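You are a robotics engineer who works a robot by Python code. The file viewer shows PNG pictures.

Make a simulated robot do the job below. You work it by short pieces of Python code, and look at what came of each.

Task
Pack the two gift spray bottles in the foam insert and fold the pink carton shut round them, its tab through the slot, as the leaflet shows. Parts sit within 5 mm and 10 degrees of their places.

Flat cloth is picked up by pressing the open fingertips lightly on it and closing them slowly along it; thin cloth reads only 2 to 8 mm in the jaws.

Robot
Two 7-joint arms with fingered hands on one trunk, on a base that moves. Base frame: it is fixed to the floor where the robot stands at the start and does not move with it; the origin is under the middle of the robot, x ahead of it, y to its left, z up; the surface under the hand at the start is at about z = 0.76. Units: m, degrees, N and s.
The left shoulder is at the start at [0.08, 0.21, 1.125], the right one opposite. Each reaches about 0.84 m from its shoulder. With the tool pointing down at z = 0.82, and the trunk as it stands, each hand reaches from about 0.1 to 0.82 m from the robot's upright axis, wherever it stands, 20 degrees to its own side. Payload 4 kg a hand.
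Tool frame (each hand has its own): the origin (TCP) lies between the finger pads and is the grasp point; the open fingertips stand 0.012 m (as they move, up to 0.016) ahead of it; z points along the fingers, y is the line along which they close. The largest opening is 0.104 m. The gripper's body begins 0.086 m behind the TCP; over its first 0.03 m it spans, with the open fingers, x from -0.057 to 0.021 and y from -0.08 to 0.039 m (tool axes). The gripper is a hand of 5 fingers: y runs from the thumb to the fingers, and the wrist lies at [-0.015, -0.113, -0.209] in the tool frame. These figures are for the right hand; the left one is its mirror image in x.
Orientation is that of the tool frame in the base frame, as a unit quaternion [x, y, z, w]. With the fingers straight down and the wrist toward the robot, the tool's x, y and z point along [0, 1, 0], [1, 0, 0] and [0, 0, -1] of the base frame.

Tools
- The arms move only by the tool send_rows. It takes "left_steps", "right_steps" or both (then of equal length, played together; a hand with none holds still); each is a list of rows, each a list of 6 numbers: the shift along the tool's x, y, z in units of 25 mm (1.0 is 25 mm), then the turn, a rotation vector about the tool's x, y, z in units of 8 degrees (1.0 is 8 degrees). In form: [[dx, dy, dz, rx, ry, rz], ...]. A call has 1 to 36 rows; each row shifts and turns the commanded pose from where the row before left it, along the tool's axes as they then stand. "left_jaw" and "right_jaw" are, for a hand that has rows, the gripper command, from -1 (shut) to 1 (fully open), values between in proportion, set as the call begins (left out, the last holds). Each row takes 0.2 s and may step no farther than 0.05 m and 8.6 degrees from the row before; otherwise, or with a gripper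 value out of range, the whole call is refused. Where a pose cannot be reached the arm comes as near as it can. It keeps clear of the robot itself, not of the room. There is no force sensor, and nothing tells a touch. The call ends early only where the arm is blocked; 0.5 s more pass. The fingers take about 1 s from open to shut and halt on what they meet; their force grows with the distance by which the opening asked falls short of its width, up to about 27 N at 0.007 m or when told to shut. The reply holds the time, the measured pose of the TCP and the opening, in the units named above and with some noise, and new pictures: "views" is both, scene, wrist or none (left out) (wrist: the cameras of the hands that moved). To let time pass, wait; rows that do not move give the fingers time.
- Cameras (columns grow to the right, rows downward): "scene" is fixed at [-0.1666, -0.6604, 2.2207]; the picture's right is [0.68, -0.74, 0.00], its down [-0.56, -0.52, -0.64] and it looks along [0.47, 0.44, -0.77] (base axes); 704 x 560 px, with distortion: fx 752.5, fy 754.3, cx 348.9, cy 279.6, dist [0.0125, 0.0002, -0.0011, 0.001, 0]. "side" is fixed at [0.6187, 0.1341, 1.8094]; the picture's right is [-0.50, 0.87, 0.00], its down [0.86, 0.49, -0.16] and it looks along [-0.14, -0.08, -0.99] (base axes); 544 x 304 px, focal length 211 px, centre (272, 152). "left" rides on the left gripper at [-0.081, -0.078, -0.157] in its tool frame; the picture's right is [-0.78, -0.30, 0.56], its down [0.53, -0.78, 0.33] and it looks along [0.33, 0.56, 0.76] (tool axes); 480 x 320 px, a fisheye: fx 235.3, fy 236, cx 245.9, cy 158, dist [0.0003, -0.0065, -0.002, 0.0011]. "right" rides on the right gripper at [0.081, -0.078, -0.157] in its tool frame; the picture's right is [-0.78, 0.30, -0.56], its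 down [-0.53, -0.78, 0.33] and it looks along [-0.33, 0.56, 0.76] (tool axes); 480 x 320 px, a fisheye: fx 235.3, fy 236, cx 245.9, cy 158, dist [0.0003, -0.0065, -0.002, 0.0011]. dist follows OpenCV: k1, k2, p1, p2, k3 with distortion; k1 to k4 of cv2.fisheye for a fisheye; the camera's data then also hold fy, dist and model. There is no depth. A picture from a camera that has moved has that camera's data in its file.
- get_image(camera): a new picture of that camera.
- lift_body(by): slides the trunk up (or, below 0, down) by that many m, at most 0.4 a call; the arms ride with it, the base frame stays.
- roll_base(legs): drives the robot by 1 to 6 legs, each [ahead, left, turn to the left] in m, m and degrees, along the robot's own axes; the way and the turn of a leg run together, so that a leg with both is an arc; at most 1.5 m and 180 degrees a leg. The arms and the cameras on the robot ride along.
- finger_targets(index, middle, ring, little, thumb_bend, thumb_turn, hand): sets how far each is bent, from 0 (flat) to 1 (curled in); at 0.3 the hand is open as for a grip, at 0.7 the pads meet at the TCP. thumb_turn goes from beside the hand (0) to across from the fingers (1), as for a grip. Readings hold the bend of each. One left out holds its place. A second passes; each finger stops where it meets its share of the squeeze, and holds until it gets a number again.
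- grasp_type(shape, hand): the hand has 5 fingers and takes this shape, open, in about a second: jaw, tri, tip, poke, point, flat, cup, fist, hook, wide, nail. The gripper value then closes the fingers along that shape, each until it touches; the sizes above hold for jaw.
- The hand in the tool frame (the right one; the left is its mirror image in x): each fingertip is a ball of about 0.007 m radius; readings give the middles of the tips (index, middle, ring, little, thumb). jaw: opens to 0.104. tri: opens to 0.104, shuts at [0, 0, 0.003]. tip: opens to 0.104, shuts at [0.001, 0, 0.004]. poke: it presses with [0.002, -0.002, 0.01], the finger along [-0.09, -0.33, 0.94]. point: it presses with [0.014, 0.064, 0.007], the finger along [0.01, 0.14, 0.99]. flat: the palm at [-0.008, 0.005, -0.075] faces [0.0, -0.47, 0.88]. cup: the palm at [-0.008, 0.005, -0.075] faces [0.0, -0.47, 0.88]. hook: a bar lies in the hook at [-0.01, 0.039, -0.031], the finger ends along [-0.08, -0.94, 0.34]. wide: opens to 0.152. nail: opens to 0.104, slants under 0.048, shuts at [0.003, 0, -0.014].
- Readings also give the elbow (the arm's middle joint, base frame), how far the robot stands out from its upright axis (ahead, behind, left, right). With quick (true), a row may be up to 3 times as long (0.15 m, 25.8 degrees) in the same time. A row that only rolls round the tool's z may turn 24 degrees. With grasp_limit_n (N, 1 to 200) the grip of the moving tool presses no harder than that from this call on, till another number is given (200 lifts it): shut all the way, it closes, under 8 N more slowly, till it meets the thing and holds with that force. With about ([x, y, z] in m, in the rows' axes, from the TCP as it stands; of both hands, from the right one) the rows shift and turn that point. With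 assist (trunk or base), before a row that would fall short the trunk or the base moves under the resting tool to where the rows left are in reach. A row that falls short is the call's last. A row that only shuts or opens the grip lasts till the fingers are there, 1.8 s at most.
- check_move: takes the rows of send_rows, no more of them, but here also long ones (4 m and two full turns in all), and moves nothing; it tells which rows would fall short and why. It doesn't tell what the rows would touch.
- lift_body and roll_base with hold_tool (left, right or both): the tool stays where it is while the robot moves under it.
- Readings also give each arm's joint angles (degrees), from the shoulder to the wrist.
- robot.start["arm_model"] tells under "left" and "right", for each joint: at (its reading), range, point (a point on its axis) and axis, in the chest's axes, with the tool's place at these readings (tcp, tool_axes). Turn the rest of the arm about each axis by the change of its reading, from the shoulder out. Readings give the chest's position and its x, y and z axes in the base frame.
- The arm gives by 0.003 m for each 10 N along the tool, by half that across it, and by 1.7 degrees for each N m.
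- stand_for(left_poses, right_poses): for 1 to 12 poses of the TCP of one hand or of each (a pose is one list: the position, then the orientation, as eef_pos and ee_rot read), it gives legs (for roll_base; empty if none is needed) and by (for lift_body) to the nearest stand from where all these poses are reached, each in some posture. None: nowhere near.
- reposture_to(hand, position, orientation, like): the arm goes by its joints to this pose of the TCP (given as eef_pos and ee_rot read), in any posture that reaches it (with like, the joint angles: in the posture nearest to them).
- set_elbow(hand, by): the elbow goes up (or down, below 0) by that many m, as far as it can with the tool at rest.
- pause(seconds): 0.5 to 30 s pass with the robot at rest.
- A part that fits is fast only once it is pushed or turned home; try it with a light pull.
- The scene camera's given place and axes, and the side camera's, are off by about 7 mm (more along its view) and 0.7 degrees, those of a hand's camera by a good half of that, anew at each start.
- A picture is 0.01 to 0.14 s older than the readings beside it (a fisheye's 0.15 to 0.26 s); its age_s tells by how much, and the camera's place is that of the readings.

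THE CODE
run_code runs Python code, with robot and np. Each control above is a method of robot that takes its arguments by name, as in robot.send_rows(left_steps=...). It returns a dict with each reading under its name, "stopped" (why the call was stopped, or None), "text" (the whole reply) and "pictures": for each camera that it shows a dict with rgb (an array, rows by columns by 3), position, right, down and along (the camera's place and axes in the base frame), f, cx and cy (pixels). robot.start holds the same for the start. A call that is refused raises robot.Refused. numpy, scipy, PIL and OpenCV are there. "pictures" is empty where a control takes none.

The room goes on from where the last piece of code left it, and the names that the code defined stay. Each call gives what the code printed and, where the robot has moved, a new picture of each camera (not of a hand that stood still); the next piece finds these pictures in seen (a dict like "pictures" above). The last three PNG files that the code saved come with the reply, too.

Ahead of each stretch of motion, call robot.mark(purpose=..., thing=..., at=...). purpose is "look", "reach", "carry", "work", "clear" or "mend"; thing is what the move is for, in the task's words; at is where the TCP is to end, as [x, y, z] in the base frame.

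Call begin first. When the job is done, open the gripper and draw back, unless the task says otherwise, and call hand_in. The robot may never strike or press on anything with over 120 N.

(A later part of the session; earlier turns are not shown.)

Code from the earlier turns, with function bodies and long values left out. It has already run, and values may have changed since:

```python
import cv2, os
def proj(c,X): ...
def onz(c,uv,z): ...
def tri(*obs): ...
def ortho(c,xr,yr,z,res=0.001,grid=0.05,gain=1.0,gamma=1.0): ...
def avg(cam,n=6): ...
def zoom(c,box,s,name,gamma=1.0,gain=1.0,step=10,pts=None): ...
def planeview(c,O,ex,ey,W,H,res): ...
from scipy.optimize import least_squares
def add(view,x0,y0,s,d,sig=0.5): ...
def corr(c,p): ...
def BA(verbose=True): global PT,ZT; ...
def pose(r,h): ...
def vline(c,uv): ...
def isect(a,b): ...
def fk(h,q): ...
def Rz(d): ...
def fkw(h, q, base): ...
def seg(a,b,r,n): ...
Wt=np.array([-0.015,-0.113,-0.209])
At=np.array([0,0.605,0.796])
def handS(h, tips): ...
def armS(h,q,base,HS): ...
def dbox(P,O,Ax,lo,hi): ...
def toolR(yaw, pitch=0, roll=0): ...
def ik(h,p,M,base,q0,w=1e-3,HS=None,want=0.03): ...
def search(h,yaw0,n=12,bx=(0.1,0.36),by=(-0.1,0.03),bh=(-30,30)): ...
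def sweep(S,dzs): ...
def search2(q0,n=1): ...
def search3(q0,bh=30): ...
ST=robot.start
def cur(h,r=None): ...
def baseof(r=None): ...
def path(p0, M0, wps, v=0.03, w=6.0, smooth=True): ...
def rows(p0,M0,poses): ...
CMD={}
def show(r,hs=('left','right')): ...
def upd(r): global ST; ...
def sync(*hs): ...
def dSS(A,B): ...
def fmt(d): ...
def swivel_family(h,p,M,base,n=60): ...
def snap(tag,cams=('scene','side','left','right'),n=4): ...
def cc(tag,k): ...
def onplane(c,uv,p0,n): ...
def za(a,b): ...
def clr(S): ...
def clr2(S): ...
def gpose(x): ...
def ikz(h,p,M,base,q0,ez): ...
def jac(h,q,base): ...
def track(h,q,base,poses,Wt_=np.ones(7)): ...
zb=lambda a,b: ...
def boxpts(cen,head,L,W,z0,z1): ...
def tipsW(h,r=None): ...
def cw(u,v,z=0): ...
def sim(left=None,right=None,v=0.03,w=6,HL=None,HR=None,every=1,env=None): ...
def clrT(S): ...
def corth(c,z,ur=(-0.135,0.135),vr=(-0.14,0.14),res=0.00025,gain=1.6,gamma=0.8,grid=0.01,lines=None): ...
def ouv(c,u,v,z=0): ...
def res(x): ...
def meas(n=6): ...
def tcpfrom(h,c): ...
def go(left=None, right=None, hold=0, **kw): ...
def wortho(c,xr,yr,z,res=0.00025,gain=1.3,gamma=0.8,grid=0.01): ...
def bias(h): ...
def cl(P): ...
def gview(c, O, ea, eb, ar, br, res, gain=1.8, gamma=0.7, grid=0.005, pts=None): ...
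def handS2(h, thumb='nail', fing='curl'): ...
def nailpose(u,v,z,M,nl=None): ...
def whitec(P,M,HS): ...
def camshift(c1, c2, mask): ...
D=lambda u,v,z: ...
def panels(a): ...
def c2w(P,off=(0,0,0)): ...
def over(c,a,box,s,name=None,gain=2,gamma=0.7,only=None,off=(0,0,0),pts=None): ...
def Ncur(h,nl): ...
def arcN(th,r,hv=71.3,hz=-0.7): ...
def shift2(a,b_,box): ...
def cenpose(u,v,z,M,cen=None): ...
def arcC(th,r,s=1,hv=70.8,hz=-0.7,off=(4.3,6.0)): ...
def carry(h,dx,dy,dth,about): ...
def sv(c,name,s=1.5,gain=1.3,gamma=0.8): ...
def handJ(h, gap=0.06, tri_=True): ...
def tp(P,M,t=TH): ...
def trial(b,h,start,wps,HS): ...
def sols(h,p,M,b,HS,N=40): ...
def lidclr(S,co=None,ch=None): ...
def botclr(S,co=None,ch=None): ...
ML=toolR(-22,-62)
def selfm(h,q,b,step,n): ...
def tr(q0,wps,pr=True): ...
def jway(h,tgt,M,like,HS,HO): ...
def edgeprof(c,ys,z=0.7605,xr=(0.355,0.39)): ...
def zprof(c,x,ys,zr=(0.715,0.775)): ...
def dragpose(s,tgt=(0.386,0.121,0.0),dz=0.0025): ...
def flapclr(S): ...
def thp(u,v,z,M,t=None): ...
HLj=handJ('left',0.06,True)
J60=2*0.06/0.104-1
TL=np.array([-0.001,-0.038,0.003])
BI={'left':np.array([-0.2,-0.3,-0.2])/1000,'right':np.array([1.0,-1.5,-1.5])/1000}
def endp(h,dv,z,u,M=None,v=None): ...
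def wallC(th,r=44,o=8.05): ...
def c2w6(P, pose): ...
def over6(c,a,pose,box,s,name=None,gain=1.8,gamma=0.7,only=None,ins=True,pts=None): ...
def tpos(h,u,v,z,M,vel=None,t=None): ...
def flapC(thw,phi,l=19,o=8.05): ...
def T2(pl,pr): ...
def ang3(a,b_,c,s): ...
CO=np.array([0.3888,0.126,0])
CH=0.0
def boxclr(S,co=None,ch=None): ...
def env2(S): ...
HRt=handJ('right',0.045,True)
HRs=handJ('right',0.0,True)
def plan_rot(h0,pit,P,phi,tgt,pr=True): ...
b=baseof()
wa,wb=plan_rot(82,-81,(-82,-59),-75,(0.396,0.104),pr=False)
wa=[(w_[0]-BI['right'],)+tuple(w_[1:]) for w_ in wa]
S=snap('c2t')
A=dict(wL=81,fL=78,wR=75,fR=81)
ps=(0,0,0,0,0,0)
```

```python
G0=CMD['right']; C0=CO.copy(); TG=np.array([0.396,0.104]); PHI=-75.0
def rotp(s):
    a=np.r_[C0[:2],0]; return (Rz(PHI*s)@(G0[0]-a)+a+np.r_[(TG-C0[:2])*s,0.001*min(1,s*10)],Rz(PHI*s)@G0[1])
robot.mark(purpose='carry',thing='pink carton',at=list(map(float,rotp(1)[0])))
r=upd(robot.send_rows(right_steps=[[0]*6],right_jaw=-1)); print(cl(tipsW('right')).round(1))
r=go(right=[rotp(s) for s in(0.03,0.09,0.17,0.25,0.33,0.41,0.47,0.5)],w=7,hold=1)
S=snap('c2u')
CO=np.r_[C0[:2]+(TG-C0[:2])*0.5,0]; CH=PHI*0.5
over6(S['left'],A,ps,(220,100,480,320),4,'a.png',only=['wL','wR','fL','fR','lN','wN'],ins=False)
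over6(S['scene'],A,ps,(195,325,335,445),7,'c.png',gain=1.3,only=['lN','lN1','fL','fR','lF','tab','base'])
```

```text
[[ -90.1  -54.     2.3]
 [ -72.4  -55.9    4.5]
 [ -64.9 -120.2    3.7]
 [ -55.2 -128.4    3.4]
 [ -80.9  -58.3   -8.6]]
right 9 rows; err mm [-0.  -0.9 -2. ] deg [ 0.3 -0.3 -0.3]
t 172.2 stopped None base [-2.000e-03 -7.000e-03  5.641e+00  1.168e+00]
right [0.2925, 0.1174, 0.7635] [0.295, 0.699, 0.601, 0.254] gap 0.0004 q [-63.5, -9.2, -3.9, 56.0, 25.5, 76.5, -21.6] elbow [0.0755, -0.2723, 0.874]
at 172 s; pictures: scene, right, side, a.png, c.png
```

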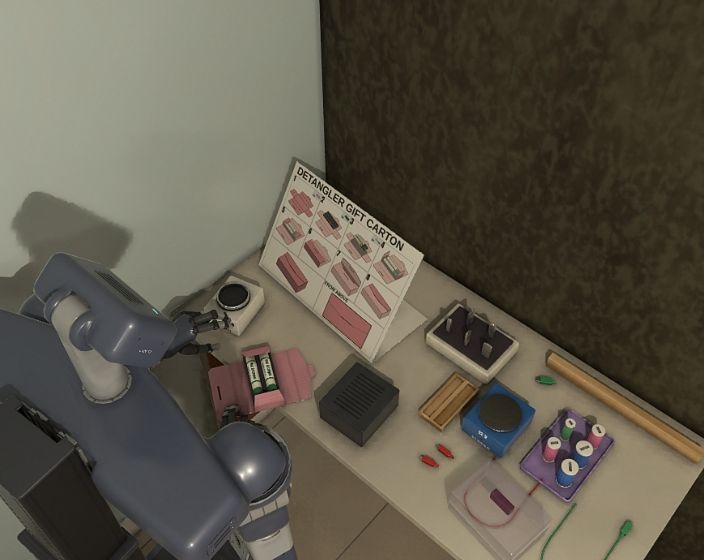

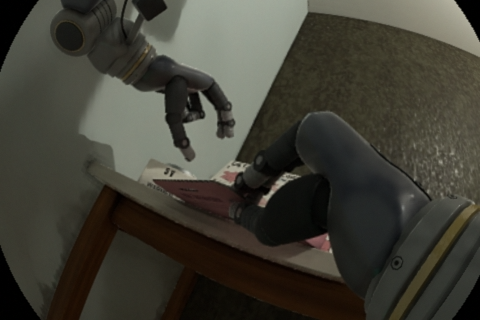

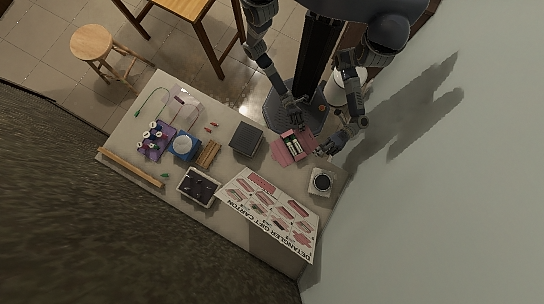

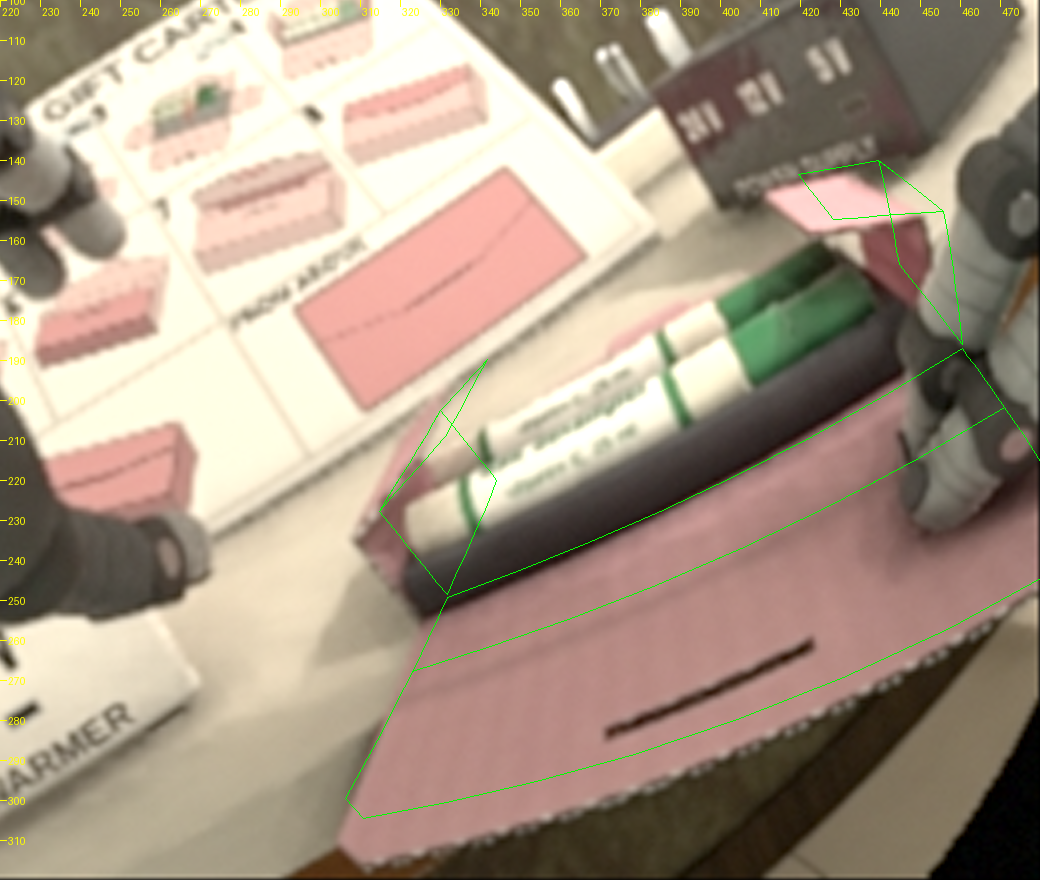

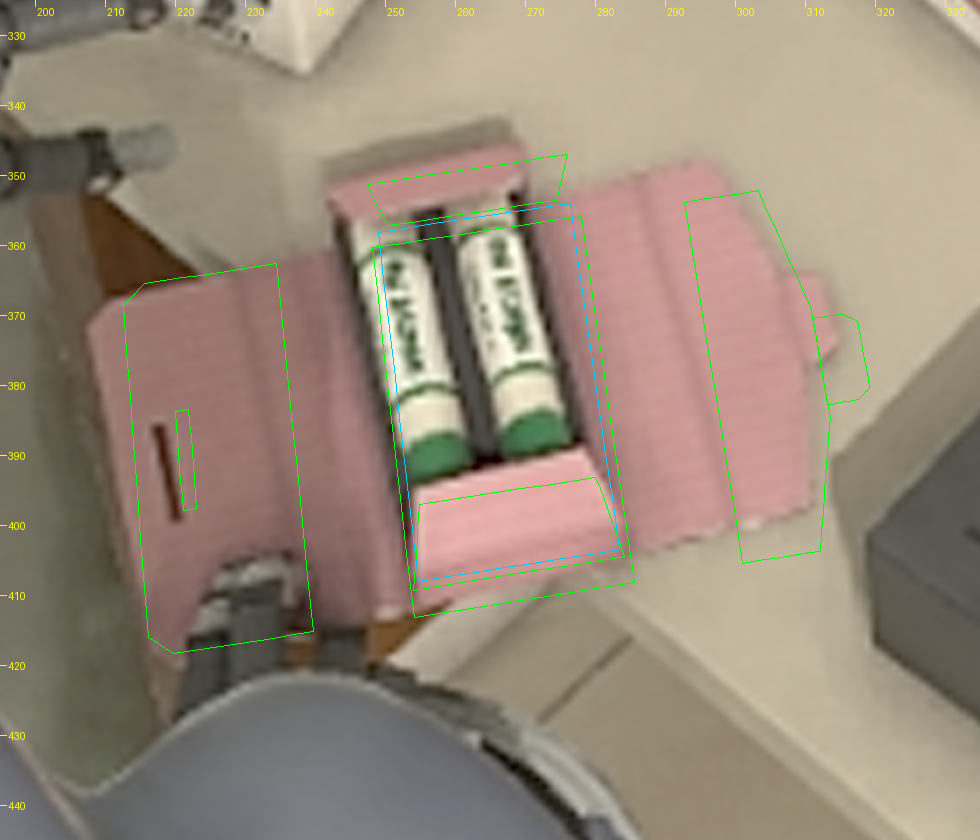

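```python
def fitpose(obs,free=(0,1,3),p0=(0,0,0,0,0,0)):
    def full(x):
        p=np.array(p0,float); p[list(free)]=x; return p
    def res(x): return np.concatenate([proj(c,c2w6(np.array(P,float),full(x)))-np.array(uv) for c,P,uv in obs])
    s=least_squares(res,np.array(p0,float)[list(free)]); print('fit',full(s.x).round(1),'res',s.fun.round(1)); return full(s.x)
def setframe(p):
    global CO,CH
    CO=np.r_[c2w6(np.zeros(3),np.r_[p[0],p[1],0,0,0,0])[:2],0]; CH=CH+p[3]; print('CO',CO.round(4),'CH',round(CH,2))
px=lambda x,y,box=(195,325),s=7:(box[0]+x/s,box[1]+y/s)
sc=S['scene']; lf=S['left']; pl_=lambda x,y:px(x,y,(220,100),4)
obs=[(sc,(-102.4,18.6,0),px(158,424)),(sc,(-102.4,-19.4,0),px(178,522)),(sc,(95.2,70.6,0),px(713,160)),(sc,(95.2,-71.4,0),px(813,508)),(sc,(70.2,-71.4,0),px(735,525)),(sc,(-118.7,63,0),px(86,332)),
     (lf,(-102.4,18.6,0),pl_(606,735)),(lf,(-102.4,-19.4,0),pl_(815,644)),(lf,(-118.7,63,0),pl_(365,868)),(lf,(-111.2,70.6,0),pl_(336,840))]
p=fitpose(obs); p2=fitpose(obs,free=(0,1,2,3,4,5))
setframe(p); print(cl(tipsW('right')).round(1))
```

```text
fit [-7.9  6.3  0.   5.8  0.   0. ] res [-0.6  0.1 -0.6 -0.1 -1.  -0.1 -0.6 -0.1 -0.2  0.2 -0.5 -0.8  0.3 -0.4
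 -0.3 -0.2 -0.5 -1.3  0.7  0.7]
fit [-7.4  6.7 -0.7  5.8 -0.   0.1] res [-0.3  0.1 -0.3 -0.1 -0.7 -0.1 -0.3 -0.1  0.   0.1 -0.2 -0.8  0.4 -0.
 -0.6  0.3 -0.2 -1.2  1.   0.8]
CO [0.3899 0.1248 0.    ] CH -31.68
[[ -86.1  -52.     2.3]
 [ -70.9  -55.1    3. ]
 [ -70.7 -126.7    6.7]
 [ -59.9 -134.3    5.7]
 [ -78.   -56.2   -8.9]]
at 172 s; pictures: none, as the robot has not moved
```

```python
G0=CMD['right']; C0=CO.copy(); CH0=CH; TG=np.array([0.395,0.108]); PHI=-75.0
Pc=cl(G0[0]); print(Pc)
def rotp(s,extra=-5.0):
    a=np.r_[C0[:2],0]; d=(PHI-CH0)*s
    return (Rz(d)@(G0[0]-a)+a+np.r_[(TG-C0[:2])*s,0.004*min(1,s*6)],Rz(d+extra*s)@G0[1])
b2=baseof()+[0,0,0,-0.04]
q0=track('right',ST['right_joint angles'],b2,[G0]*3)[-1]; ql=track('left',ST['left_joint angles'],b2,[CMD['left']]*3)[-1]; print(ql.round(0),fkw('left',ql,b2)[2][3].round(3))
SL=armS('left',ql,b2,HLj)
wb=[rotp(s) for s in np.linspace(0,1,9)[1:]]
for q,w_ in zip(track('right',q0,b2,wb),wb):
    S_=armS('right',q,b2,HRs); print(q.round(0),fkw('right',q,b2)[2][3].round(2),'err',np.linalg.norm(fkw('right',q,b2)[0]-w_[0]).round(4),{k:round(float(x),3) for k,x in clrT(S_).items() if x<0.025},'arms',round(dSS(S_,SL),3))
print(ST['stands out'],ST['trunk travel left (down, up)'])
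```

```text
[-79.42999494 -56.72381396   3.2       ]
[  21.  -24.   15.  108.  108.  -64. -100.] [-0.067  0.143  0.862]
[-61. -11.  -9.  67.  34.  72. -33.] [ 0.07 -0.28  0.84] err 0.0 {} arms 0.117
[-61.  -7. -15.  65.  42.  77. -42.] [ 0.08 -0.26  0.83] err 0.0 {} arms 0.109
[-62.  -2. -20.  61.  50.  83. -49.] [ 0.09 -0.24  0.83] err 0.0 {} arms 0.102
[-64.   3. -23.  56.  58.  90. -54.] [ 0.1  -0.21  0.83] err 0.0 {} arms 0.094
[-68.   9. -24.  50.  66.  97. -58.] [ 0.11 -0.18  0.83] err 0.0 {} arms 0.086
[-71.  15. -23.  43.  72. 103. -60.] [ 0.12 -0.15  0.83] err 0.0 {} arms 0.078
[-75.  22. -22.  35.  78. 108. -60.] [ 0.12 -0.12  0.84] err 0.0001 {} arms 0.071
[-79.  29. -19.  24.  83. 112. -58.] [ 0.11 -0.08  0.86] err 0.0001 {} arms 0.063
[0.435, 0.27, 0.383, 0.347] [-0.542, 0.298]
at 172 s; pictures: none, as the robot has not moved
```

```python
r=upd(robot.lift_body(by=-0.04,hold_tool='both')); show(r)
print((cur('right')[0]-G0[0]).round(4),(cur('left')[0]-CMD['left'][0]).round(4))
sync('left','right'); G0=CMD['right']
wb=[rotp(s,-1.5) for s in (0.06,0.18,0.32,0.46,0.6,0.74,0.86,0.95,1.0)]
go(right=wb,w=7,check=True)
r=go(right=wb,w=7,hold=1,grasp_limit_n=200,right_jaw=-1)
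S=snap('c2v')
CO=np.r_[TG,0]; CH=PHI
over6(S['left'],A,ps,(220,100,480,320),4,'a.png',only=['wL','wR','fL','fR','lN','wN','lN1'],ins=False)
over6(S['scene'],A,ps,(195,325,335,445),7,'c.png',gain=1.3,only=['lN','lN1','fL','fR','lF','tab','base'])
```

```text
t 173.4 stopped None base [-0.    -0.007  5.641  1.128]
left [0.3784, 0.2336, 0.8571] [0.71, 0.48, 0.289, 0.427] gap 0.0614 q [20.6, -24.5, 15.3, 108.3, 109.0, -64.1, -100.5] elbow [-0.0659, 0.14, 0.863]
right [0.2926, 0.1171, 0.7657] [0.295, 0.699, 0.6, 0.253] gap 0.0004 q [-64.1, -14.0, -3.1, 68.8, 26.2, 69.2, -25.1] elbow [0.0692, -0.2958, 0.8412]
[ 0.0001 -0.0012  0.0002] [ 0.0007 -0.0004  0.0017]
9 rows every row is in reach
right fingertips at the last pose, as now bent (base frame): [[0.323, 0.174, 0.77], [0.322, 0.157, 0.771], [0.253, 0.145, 0.775], [0.248, 0.133, 0.774], [0.32, 0.168, 0.76]]
right 10 rows; err mm [-1.8 -0.3 -0.7] deg [-0.2 -0.   0.1]
t 176.3 stopped None base [-1.000e-03 -6.000e-03  5.641e+00  1.128e+00]
right [0.3171, 0.1689, 0.769] [0.538, 0.535, 0.458, 0.463] gap 0.0004 q [-77.3, 25.4, -20.1, 29.9, 79.5, 110.3, -59.6] elbow [0.1214, -0.0998, 0.8513]
at 176 s; pictures: scene, right, side, a.png, c.png
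```

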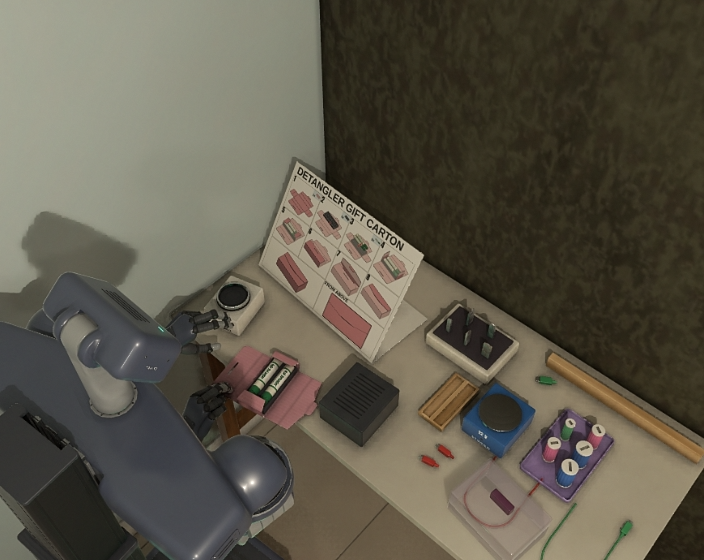

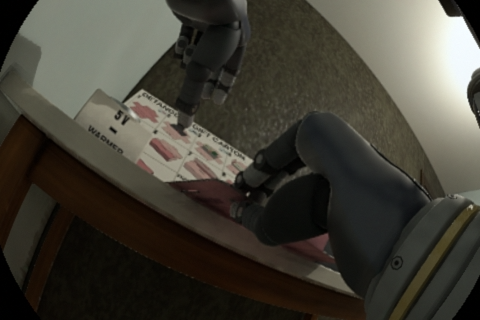

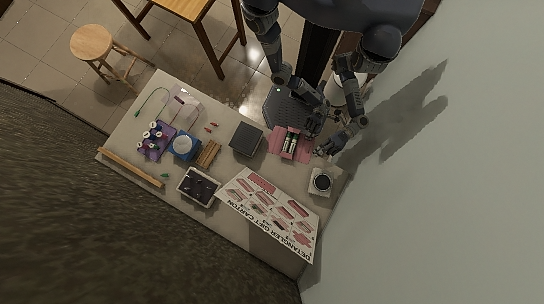

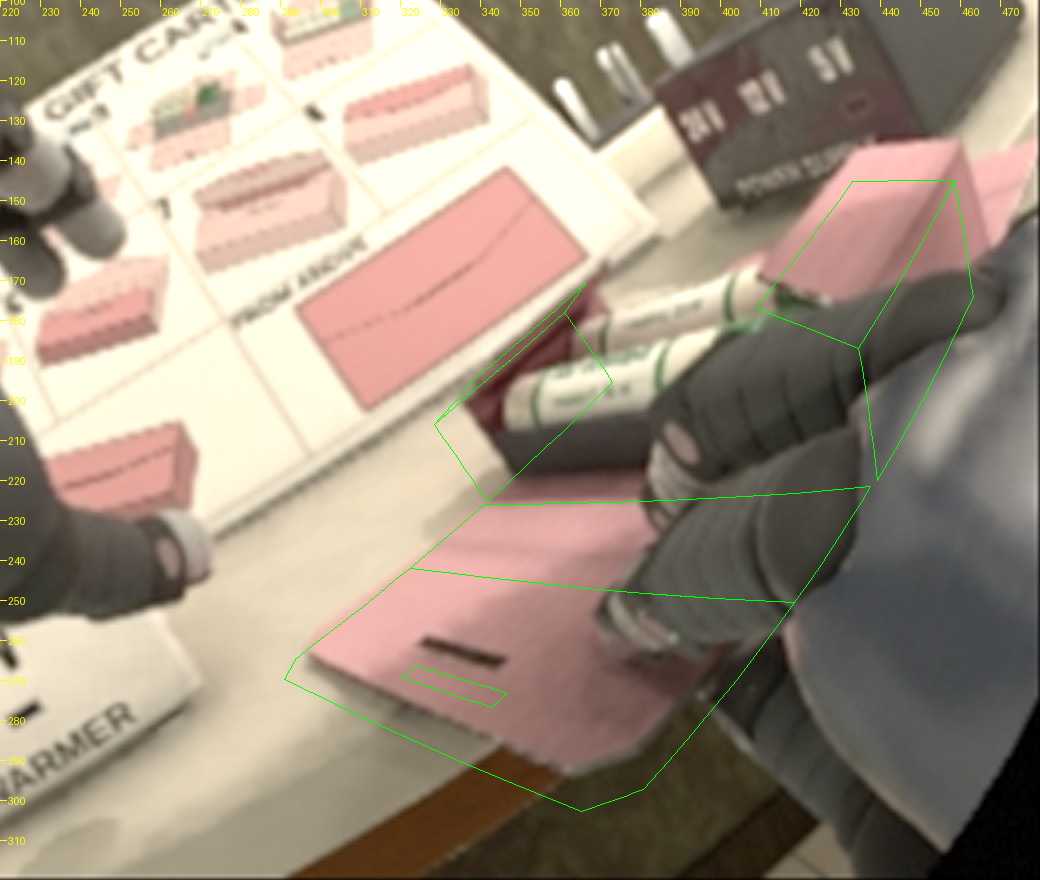

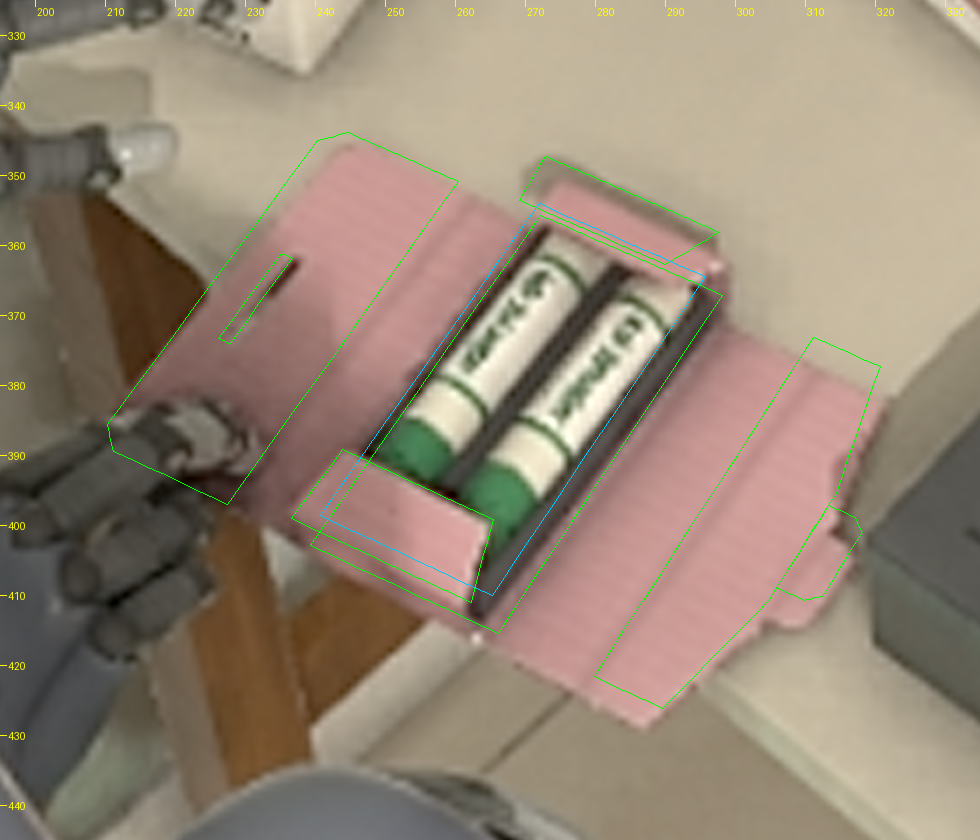

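```python
sc=S['scene']; lf=S['left']
obs=[(sc,(-102.4,18.6,0),px(296,260)),(sc,(95.2,70.6,0),px(887,397)),(sc,(95.2,-71.4,0),px(648,727)),(sc,(-111.2,70.6,0),px(356,143)),(sc,(35.2,-71.4,0),px(480,640)),(sc,(105.8,-17.4,0),px(770,622)),
     (lf,(-102.4,18.6,0),pl_(424,642)),(lf,(-102.4,-19.4,0),pl_(505,664)),(lf,(-118.7,63,0),pl_(308,652)),(lf,(-118.7,-64,0),pl_(572,772))]
p=fitpose(obs); p2=fitpose(obs,free=(0,1,2,3,4,5))
print(c2w6(np.zeros(3),p2),CH+p2[3]); print(tipsW('right').round(4))
```

```text
fit [ 7.1 -2.5  0.  -3.6  0.   0. ] res [ 2.7 -0.6  1.6  0.2  1.1  0.7  4.1 -1.2  2.6  0.7  1.2 -0.8  0.4  0.7
  0.7  2.8  0.2 -0.3  0.7  3.9]
fit [ 4.9 -7.7  5.  -3.1  0.1 -2.5] res [ 0.1 -0.1 -0.5  0.8 -0.7  0.1  1.5 -0.2  0.5  0.3 -0.6 -1.  -0.3 -0.2
  0.1  0.3 -0.6  0.5  0.5 -0.3]
[0.38887051 0.10130858 0.76724203] -78.05964613753105
[[0.3218 0.177  0.7698]
 [0.3207 0.1594 0.7698]
 [0.2518 0.1445 0.7747]
 [0.247  0.1322 0.7737]
 [0.3183 0.1688 0.7598]]
at 176 s; pictures: none, as the robot has not moved
```

```python
CO=np.array([0.399,0.107,0]); CH=-78.0
pR,MRc=CMD['right']; pL,MLc=CMD['left']
set_=[(pR+[0.0105,0.0055,-0.001],MRc,0.005),(pR+[0.0105,0.0055,-0.0055],MRc,0.004)]
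p1=set_[-1][0]
MH=toolR(14,-50)
WR=[(p1,MRc),(p1,MRc),(p1+[-0.036,-0.008,0.002],toolR(3,-79)),(np.array([0.285,0.125,0.815]),toolR(8,-68)),tpos('right',8,-75,62,toolR(12,-56)),tpos('right',16,8,44,MH)]
WL=[(pL,MLc)]*5+[tp((0.338,0.258,0.79),ML,TL),tp((0.335,0.25,0.745),ML,TL),tpos('left',-108,-22,-19,ML,0.015)]
def farclr(S): return (dbox(S[:,:3],np.array([CO[0],CO[1],ZT]),Rz(CH).T,(0.035,-0.072,-0.002),(0.12,0.072,0.0))-S[:,3]).min()
def env2(S):
    d=clrT(S); d['lid']=lidclr(S); d['box']=boxclr(S); d['far']=farclr(S); return d
HRt6=handJ('right',0.06,True)
qs=sim(left=WL,right=WR,HL=HLj,HR=HRt6,env=env2); b=baseof()
for ql,qr in zip(qs['left'],qs['right']):
    SL=armS('left',ql,b,HLj); SR=armS('right',qr,b,HRt6)
    print(qr.round(0),fkw('right',qr,b)[2][3].round(2),{k:round(float(x),3) for k,x in env2(SR).items() if x<0.015},'|',{k:round(float(x),3) for k,x in env2(SL).items() if x<0.015},round(dSS(SL,SR),3))
```

```text
left q [  23.  -26.    8.   94.  115.  -65. -119.] err 0.0001 elbow [-0.075  0.137  0.867] {'wy': 0.038, 'white': 0.057, 'table': 0.008, 'lid': -0.001, 'box': 0.042}
right q [ -57.   -3.   -2.  100.  100.   51. -101.] err 0.0001 elbow [ 0.082 -0.238  0.829] {'power': 0.079, 'table': 0.037, 'lid': 0.015, 'box': -0.004, 'far': 0.042}
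13 rows; between arms 0.033 at end 0.082
[-77.  28. -19.  25.  80. 109. -56.] [ 0.12 -0.09  0.85] {'lid': 0.015} | {} 0.049
[-77.  28. -19.  25.  80. 109. -56.] [ 0.12 -0.09  0.85] {'lid': 0.015} | {} 0.049
[-78.  25. -20.  31.  80. 109. -59.] [ 0.12 -0.1   0.85] {} | {} 0.057
[-79.  21. -21.  37.  80. 109. -62.] [ 0.11 -0.12  0.84] {} | {} 0.067
[-76.  15. -22.  50.  78. 104. -68.] [ 0.11 -0.15  0.83] {} | {} 0.067
[-74.   8. -22.  65.  76.  99. -74.] [ 0.11 -0.19  0.83] {} | {} 0.048
[-73.   2. -21.  77.  76.  94. -79.] [ 0.1  -0.22  0.83] {} | {} 0.033
[-71.  -3. -20.  88.  78.  88. -84.] [ 0.1  -0.24  0.83] {} | {} 0.038
[-68.  -7. -16.  98.  81.  79. -89.] [ 0.09 -0.26  0.83] {'box': 0.013} | {} 0.069
[-65.  -9. -12. 104.  87.  71. -94.] [ 0.08 -0.27  0.83] {'box': 0.014} | {} 0.093
[-63.  -8.  -9. 105.  91.  64. -97.] [ 0.08 -0.27  0.83] {'box': 0.013} | {} 0.095
[-60.  -6.  -5. 103.  96.  58. -99.] [ 0.08 -0.26  0.83] {'box': 0.008} | {'lid': 0.009} 0.094
[ -57.   -3.   -2.  100.  100.   51. -101.] [ 0.08 -0.24  0.83] {'box': -0.004} | {'table': 0.008, 'lid': -0.001} 0.082
at 176 s; pictures: none, as the robot has not moved
```

```python
robot.mark(purpose='carry',thing='pink carton',at=list(map(float,p1)))
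r=go(right=set_,quiet=True)
WR=[(p1,MRc),(p1,MRc),(p1+[-0.036,-0.008,0.002],toolR(3,-79)),(np.array([0.278,0.115,0.795]),toolR(9,-72)),(np.array([0.31,0.09,0.845]),toolR(12,-62)),tpos('right',10,-60,60,toolR(14,-54)),tpos('right',16,8,45,MH)]
WL=[(pL,MLc)]*8+[tp((0.338,0.258,0.79),ML,TL),tp((0.335,0.25,0.743),ML,TL),tpos('left',-108,-24,-21,ML,0.015)]
qs=sim(left=WL,right=WR,HL=HLj,HR=HRt6,env=env2)
robot.mark(purpose='reach',thing='slot wall of the pink carton',at=list(map(float,WL[-1][0])))
r=go(left=WL,right=WR,hold=2,right_jaw=J60,grasp_limit_n=27)
for h in('left','right'): print(h,ST[h+'_fingertips'][4],cl(tipsW(h))[4].round(1))
S=snap('c2w')
over6(S['left'],A,ps,(220,80,480,300),4,'a.png',only=['wL','wR','fL','fR','lN','wN','lN1'],ins=False)
over6(S['right'],A,ps,(60,100,340,320),3.7,'b.png',ins=True)
over6(S['scene'],A,ps,(195,325,335,445),7,'c.png',gain=1.3,only=['lN','lN1','fL','fR','lF','tab','base'])
```

```text
right 5 rows; err mm [-1.5 -1.6  1.7] deg [-0.1 -0.2 -0.2]
left q [  23.  -26.    8.   94.  115.  -66. -119.] err 0.0001 elbow [-0.076  0.136  0.868] {'wy': 0.038, 'white': 0.057, 'table': 0.01, 'lid': 0.0, 'box': 0.042}
right q [ -57.   -3.   -1.  100.  100.   51. -102.] err 0.0 elbow [ 0.082 -0.238  0.829] {'power': 0.079, 'table': 0.037, 'lid': 0.015, 'box': -0.003, 'far': 0.043}
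16 rows; between arms 0.049 at end 0.082
left 18 rows; err mm [-1.5  0.1 -1.8] deg [ 0.  -0.1  0.1]
right 18 rows; err mm [0.5 0.1 0.1] deg [-0.   0.   0.1]
t 182.5 stopped None base [-1.000e-03 -7.000e-03  5.641e+00  1.128e+00]
left [0.3664, 0.204, 0.7741] [0.71, 0.48, 0.289, 0.427] gap 0.0614 q [24.1, -26.9, 7.9, 94.1, 115.1, -66.8, -119.4] elbow [-0.0709, 0.1313, 0.8676]
right [0.4329, 0.0993, 0.8394] [0.558, 0.715, 0.333, 0.26] gap 0.0591 q [-56.3, -2.6, -3.1, 100.1, 99.6, 51.9, -102.0] elbow [0.0849, -0.2414, 0.8294]
left [-0.0008, -0.0375, 0.0023] [-109.7  -25.1  -22.4]
right [0.0002, -0.0377, 0.003] [15.2  9.6 46.3]
at 183 s; pictures: scene, right, left, side, a.png, b.png, c.png
```

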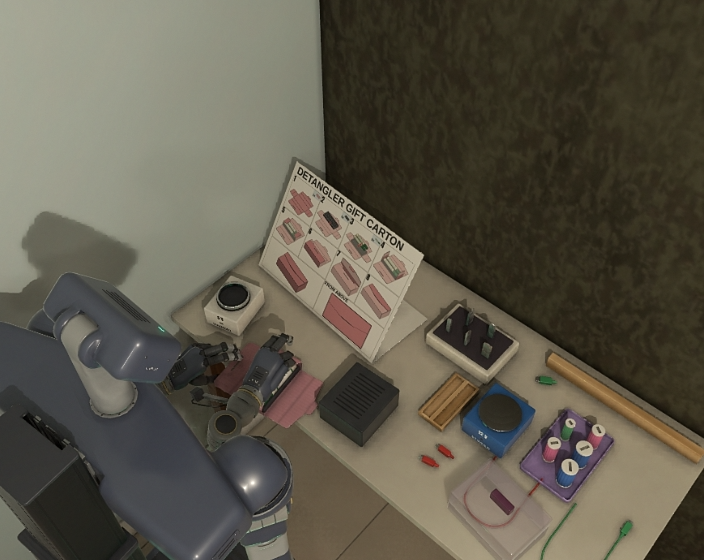

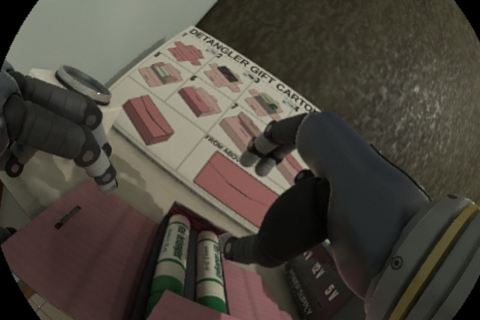

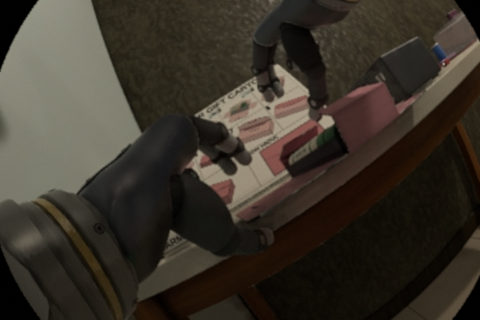

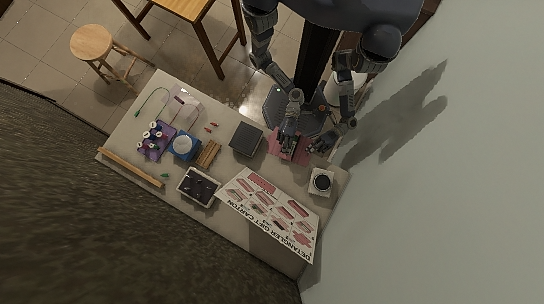

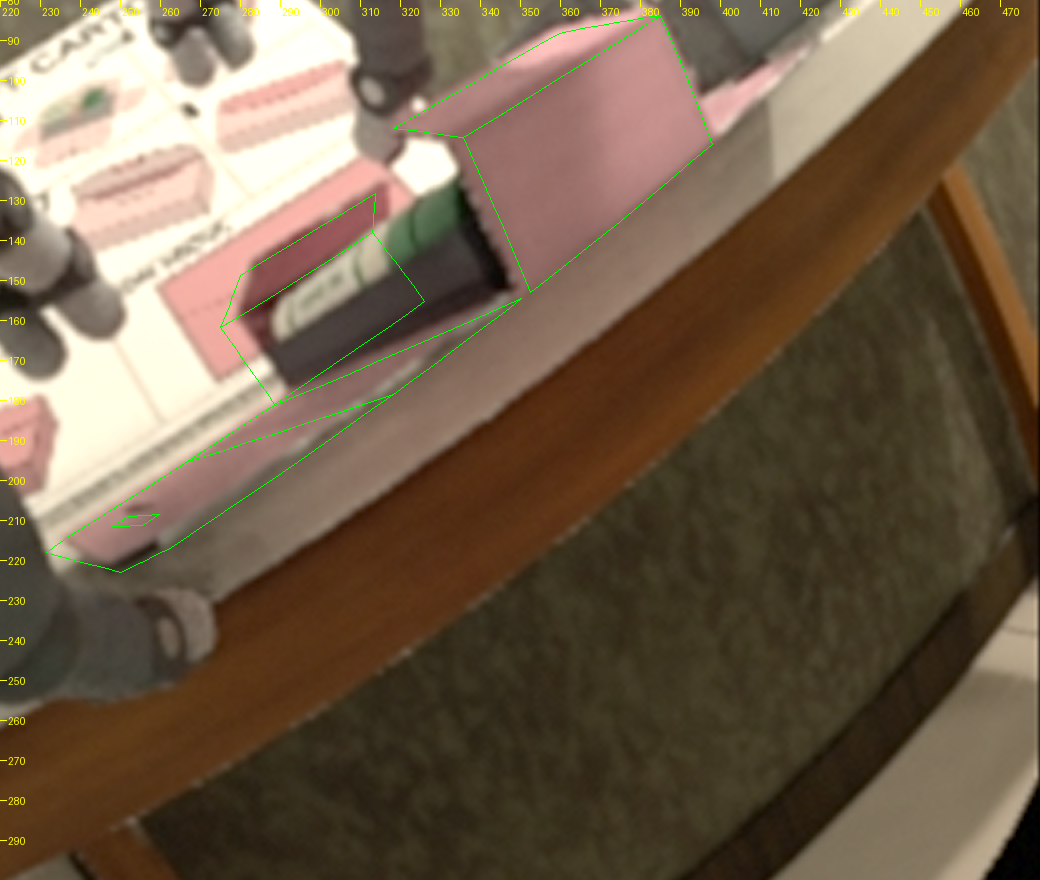

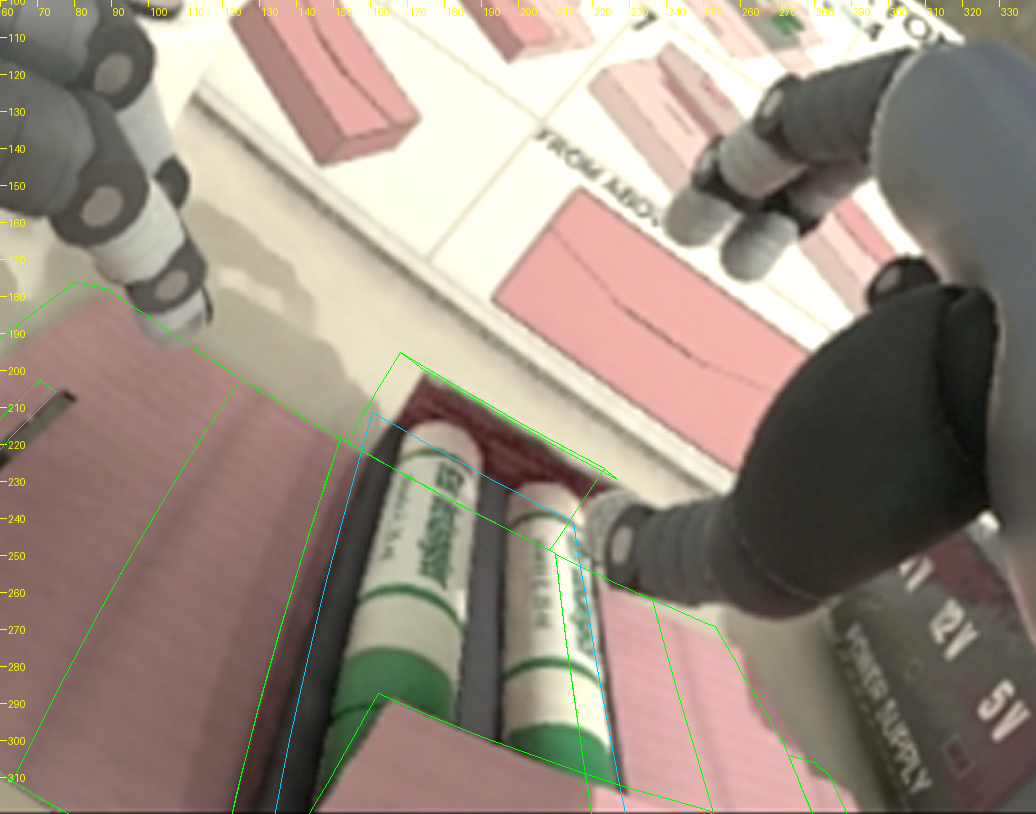

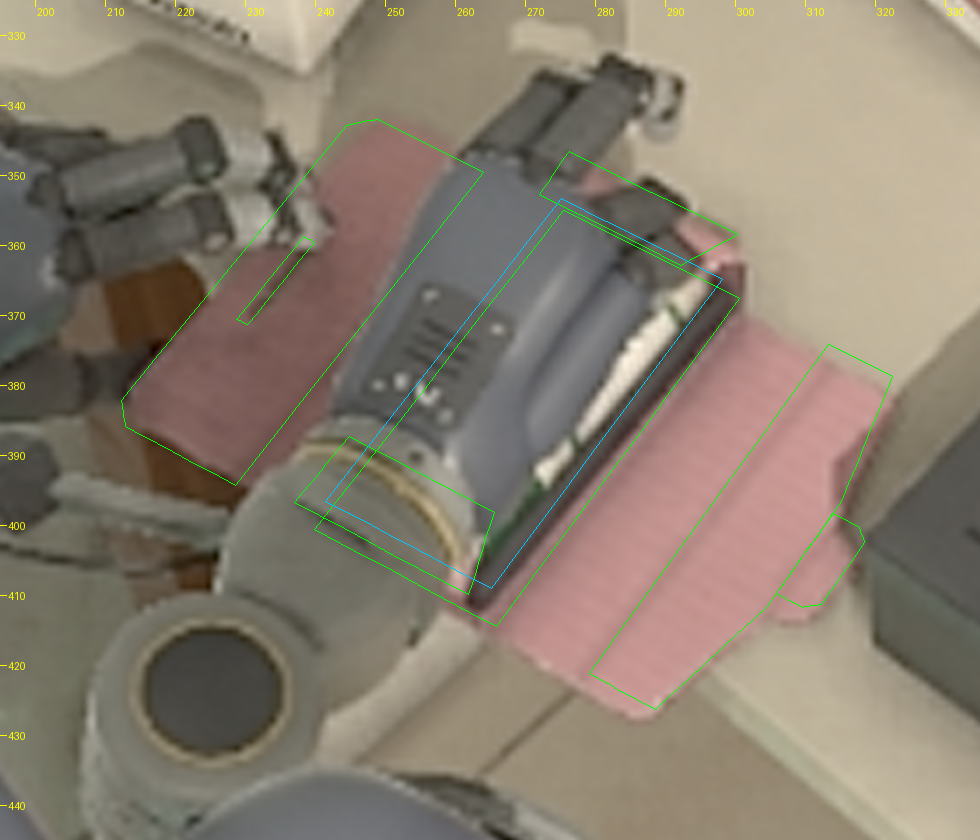

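```python
sc=S['scene']; lf=S['left']; rt=S['right']; pl_=lambda x,y:px(x,y,(220,80),4); pr_=lambda x,y:px(x,y,(60,100),3.7)
obs=[(sc,(95.2,70.6,0),px(895,398)),(sc,(95.2,-71.4,0),px(643,720)),(sc,(35.2,70.6,0),px(745,318)),(sc,(-111.2,70.6,0),px(382,120)),(sc,(-111.2,-71.4,0),px(128,430)),
     (rt,(-102.4,18.6,0),pr_(72,395)),(rt,(-111.2,70.6,0),pr_(103,295)),(rt,(-35.2,71.2,0),pr_(362,452)),
     (lf,(-33.3,-72,-0.7),pl_(518,292)),(lf,(33.3,-72,-0.7),pl_(712,143))]
p=fitpose(obs); setframe(p)
over6(S['left'],A,ps,(220,80,480,300),4,'a.png',only=['wL','wR','fL','fR','lN','wN','lN1'],ins=False)
over6(S['right'],A,ps,(40,140,320,320),3.7,'b.png',ins=True)
for h in('left','right'): print(h,cl(tipsW(h))[4].round(1))
```

```text
fit [ 1.6 -1.9  0.  -1.9  0.   0. ] res [-0.1 -0.9  0.2 -0.1 -0.2 -1.1  1.1 -0.1 -0.1 -1.3 -3.1 -2.2  5.6 -0.5
 -2.1 -1.8  2.9  0.4  1.9 -0.5]
CO [0.3974 0.1051 0.    ] CH -79.94
left [-110.4  -26.9  -22.4]
right [13.2 12.  46.3]
at 183 s; pictures: a.png, b.png
```

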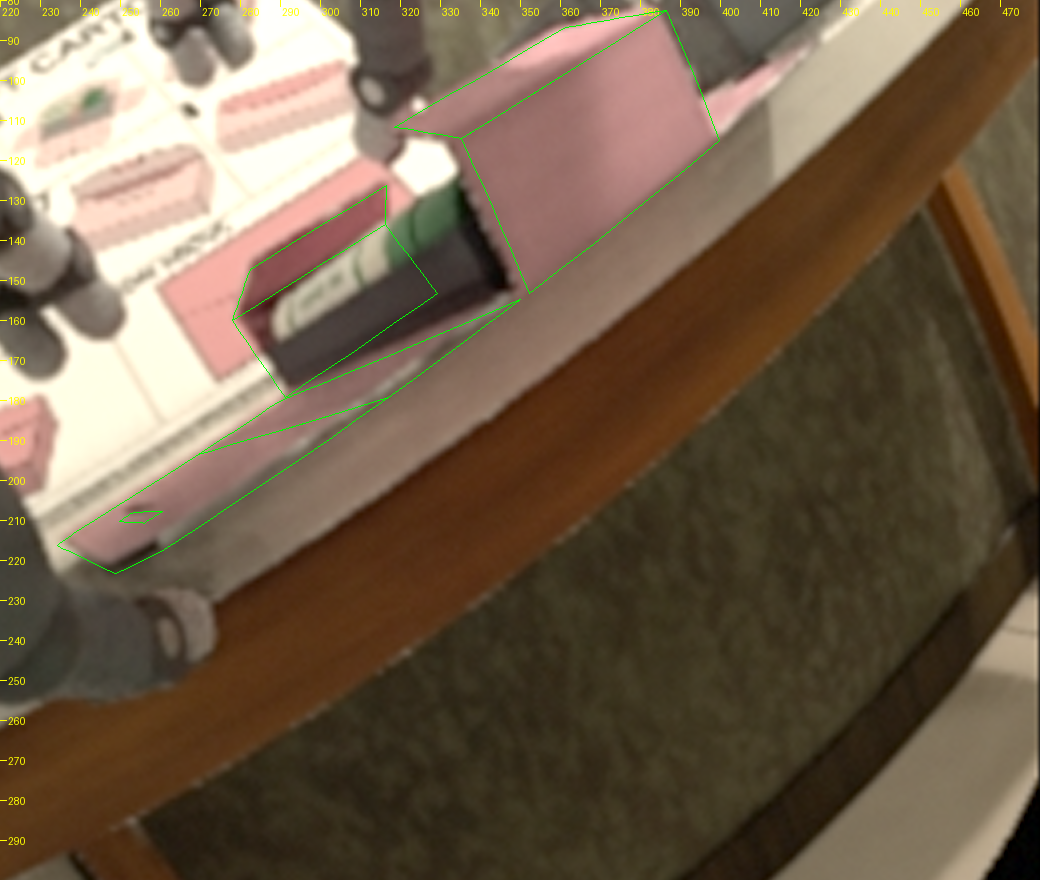

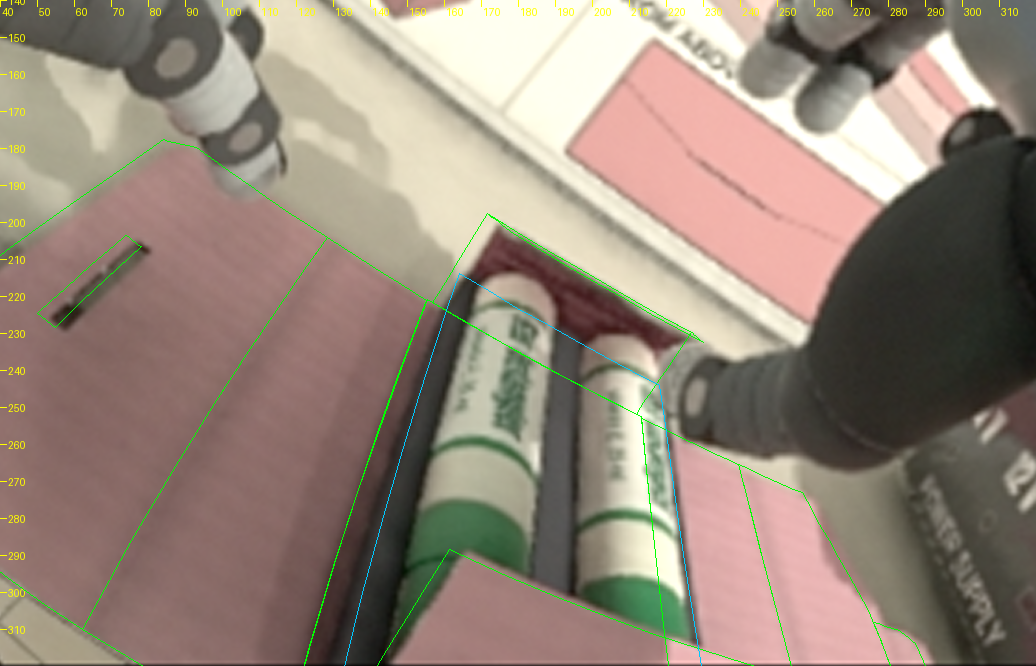

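```python
CH=-79.6; CO=np.array([0.3975,0.1045,0])
def handT(h,gap=0.06):
    # thumb at the given gap, all fingers curled
    f=gap/0.104
    S_=handS2('right','shut','curl'); n=len(S_)
    S=[seg(Wt,Wt+0.085*At,0.031,5)]
    for dx in(-0.022,0,0.02): S.append(seg(Wt+0.10*At+[dx*0.7,0,0],Wt+0.17*At+[dx,0,0],0.021,4))
    Jc=np.array([(0.022,-0.068),(0.033,-0.029),(0.006,-0.029),(-0.010,-0.047)])
    for x,dz in((0.008,0),(-0.009,0),(-0.026,-0.004),(-0.04,-0.012)):
        for a,b_ in zip(Jc[:-1],Jc[1:]): S.append(seg([x,a[0],a[1]+dz],[x,b_[0],b_[1]+dz],0.0085,4))
    Ts=np.array([(-0.028,-0.088,0.018),(-0.026,-0.066,0.017),(-0.028,-0.048,0.011),(-0.019,-0.017,0.009),(-0.008,0.003,0.0073)]);To=np.array([(-0.034,-0.088,0.018),(-0.042,-0.068,0.017),(-0.052,-0.052,0.011),(-0.058,-0.02,0.009),(-0.06,0.002,0.0073)])
    J=Ts*(1-f)+To*f
    for a,b_ in zip(J[:-1],J[1:]): S.append(seg([0.001,a[0],a[1]],[0.001,b_[0],b_[1]],(a[2],b_[2]),4))
    S.append([[0.085,-0.083,-0.170,0.023]]); S.append(seg([0.084,-0.083,-0.165],Wt+0.045*At,0.012,6)); S.append(seg([0.07,-0.095,-0.18],[0.02,-0.11,-0.20],0.008,4))
    S=np.vstack(S)
    if h=='left': S[:,0]*=-1
    return S
HLt=handT('left'); HRt_=handT('right')
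def chainC(side,thw,beta,l,Lw,o=8.05):
    # tip centre (u,z) for a thumb on the outer face of the lid; side -1 near, +1 far
    H=np.array([Lw*np.cos(np.radians(thw)),-0.7+Lw*np.sin(np.radians(thw))]); c,s=np.cos(np.radians(beta)),np.sin(np.radians(beta))
    return side*(35.2+H[0]+l*c+o*s),H[1]+l*s-o*c
def panclr(S_,a,names,skip=None):
    # clearance of spheres to the named panels (sampled)
    P=cl(S_[:,:3]); out={}
    for k,Pg in panels(a).items():
        if k not in names: continue
        o=Pg[0]; n=np.cross(Pg[1]-o,Pg[-1]-o); n/=np.linalg.norm(n); e1=(Pg[1]-o)/np.linalg.norm(Pg[1]-o); e2=np.cross(n,e1)
        poly=np.c_[(Pg-o)@e1,(Pg-o)@e2].astype(np.float32); d=[]
        for i,p in enumerate(P):
            dd=-cv2.pointPolygonTest(poly,(float((p-o)@e1),float((p-o)@e2)),True); d.append(np.hypot(max(dd,0),(p-o)@n)-S_[i,3]*1000-0.75)
        d=np.array(d)
        if skip is not None: d[skip]=99
        out[k]=round(float(d.min()),1)
    return out
TIPI=len(HLt)-12; print(HLt[TIPI])
MH=toolR(46,-48)
def MLh(hd): return toolR(hd,-62)
stN=[(0,0,42,-25,-22),(14,28,40,-18,-24),(35,52,36,-2,-28),(58,74,32,16,-33),(80,95,30,30,-38),(94,112,29,38,-40),(94,130,27,40,-40),(92,143,25,40,-40)]
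WL=[]
for thw,be,l,v_,hd in stN:
    u_,z_=chainC(-1,thw,be,l,32); WL.append(tpos('left',u_,v_,z_,MLh(hd)))
WR=[tpos('right',16,-18,42,MH),tpos('right',16,-18,30,MH)]
b=baseof()
qr=track('right',ST['right_joint angles'],b,path(*CMD['right'],WR))[-1]; SR=armS('right',qr,b,HRt_); print(qr.round(0),fkw('right',qr,b)[2][3].round(2),{k:round(float(x),3) for k,x in clrT(SR).items() if x<0.04})
ql=ST['left_joint angles']
for w_,s_ in zip(WL,stN):
    ql=track('left',ql,b,[w_]*2)[-1]; SL=armS('left',ql,b,HLt); a=dict(A,wN=s_[0],lN=s_[1]-s_[0])
    print(ql.round(0),fkw('left',ql,b)[2][3].round(2),{k:round(float(x),3) for k,x in clrT(SL).items() if x<0.04},'arms',round(dSS(SL,SR),3),panclr(SL,a,['wN','lN','fL','fR']),panclr(SR,a,['lN','fR']))
```

```text
[-0.001      -0.038       0.00242308  0.0073    ]
[ -72.  -17.   27.  108.  153.    9. -145.] [ 0.06 -0.31  0.85] {'table': 0.024}
[  24.  -27.    8.   97.  114.  -65. -117.] [-0.08  0.13  0.87] {'table': 0.01} arms 0.088 {'fL': 100.5, 'fR': 74.0, 'wN': 35.9, 'lN': -6.9} {'fR': 9.9, 'lN': 80.0}
[  22.  -26.    8.  102.  111.  -64. -110.] [-0.08  0.14  0.87] {'table': 0.014} arms 0.077 {'fL': 98.8, 'fR': 79.3, 'wN': 33.9, 'lN': -1.3} {'fR': 9.9, 'lN': 76.6}
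[  19.  -22.    8.  104.  107.  -63. -104.] [-0.06  0.15  0.86] {'table': 0.034} arms 0.061 {'fL': 74.9, 'fR': 74.9, 'wN': 29.8, 'lN': 1.0} {'fR': 9.9, 'lN': 69.4}
[ 16. -17.   7. 104. 104. -62. -98.] [-0.04  0.17  0.85] {} arms 0.047 {'fL': 49.5, 'fR': 73.8, 'wN': 25.6, 'lN': 1.2} {'fR': 9.9, 'lN': 58.8}
[ 14. -12.   5. 101. 101. -63. -95.] [-0.02  0.18  0.84] {} arms 0.033 {'fL': 29.1, 'fR': 75.3, 'wN': 23.2, 'lN': 1.3} {'fR': 9.9, 'lN': 29.2}
[ 13. -10.   3. 100. 101. -62. -95.] [-0.01  0.19  0.84] {} arms 0.025 {'fL': 18.6, 'fR': 75.0, 'wN': 21.9, 'lN': 1.2} {'fR': 9.9, 'lN': 11.0}
[ 12.  -9.   2.  99. 101. -60. -96.] [-0.01  0.19  0.83] {} arms 0.021 {'fL': 13.9, 'fR': 70.9, 'wN': 19.6, 'lN': 1.0} {'fR': 9.9, 'lN': 6.2}
[ 12. -10.   2.  98. 101. -60. -97.] [-0.01  0.19  0.84] {} arms 0.019 {'fL': 10.4, 'fR': 67.3, 'wN': 16.6, 'lN': 0.8} {'fR': 9.9, 'lN': 13.7}
at 183 s; pictures: none, as the robot has not moved
```

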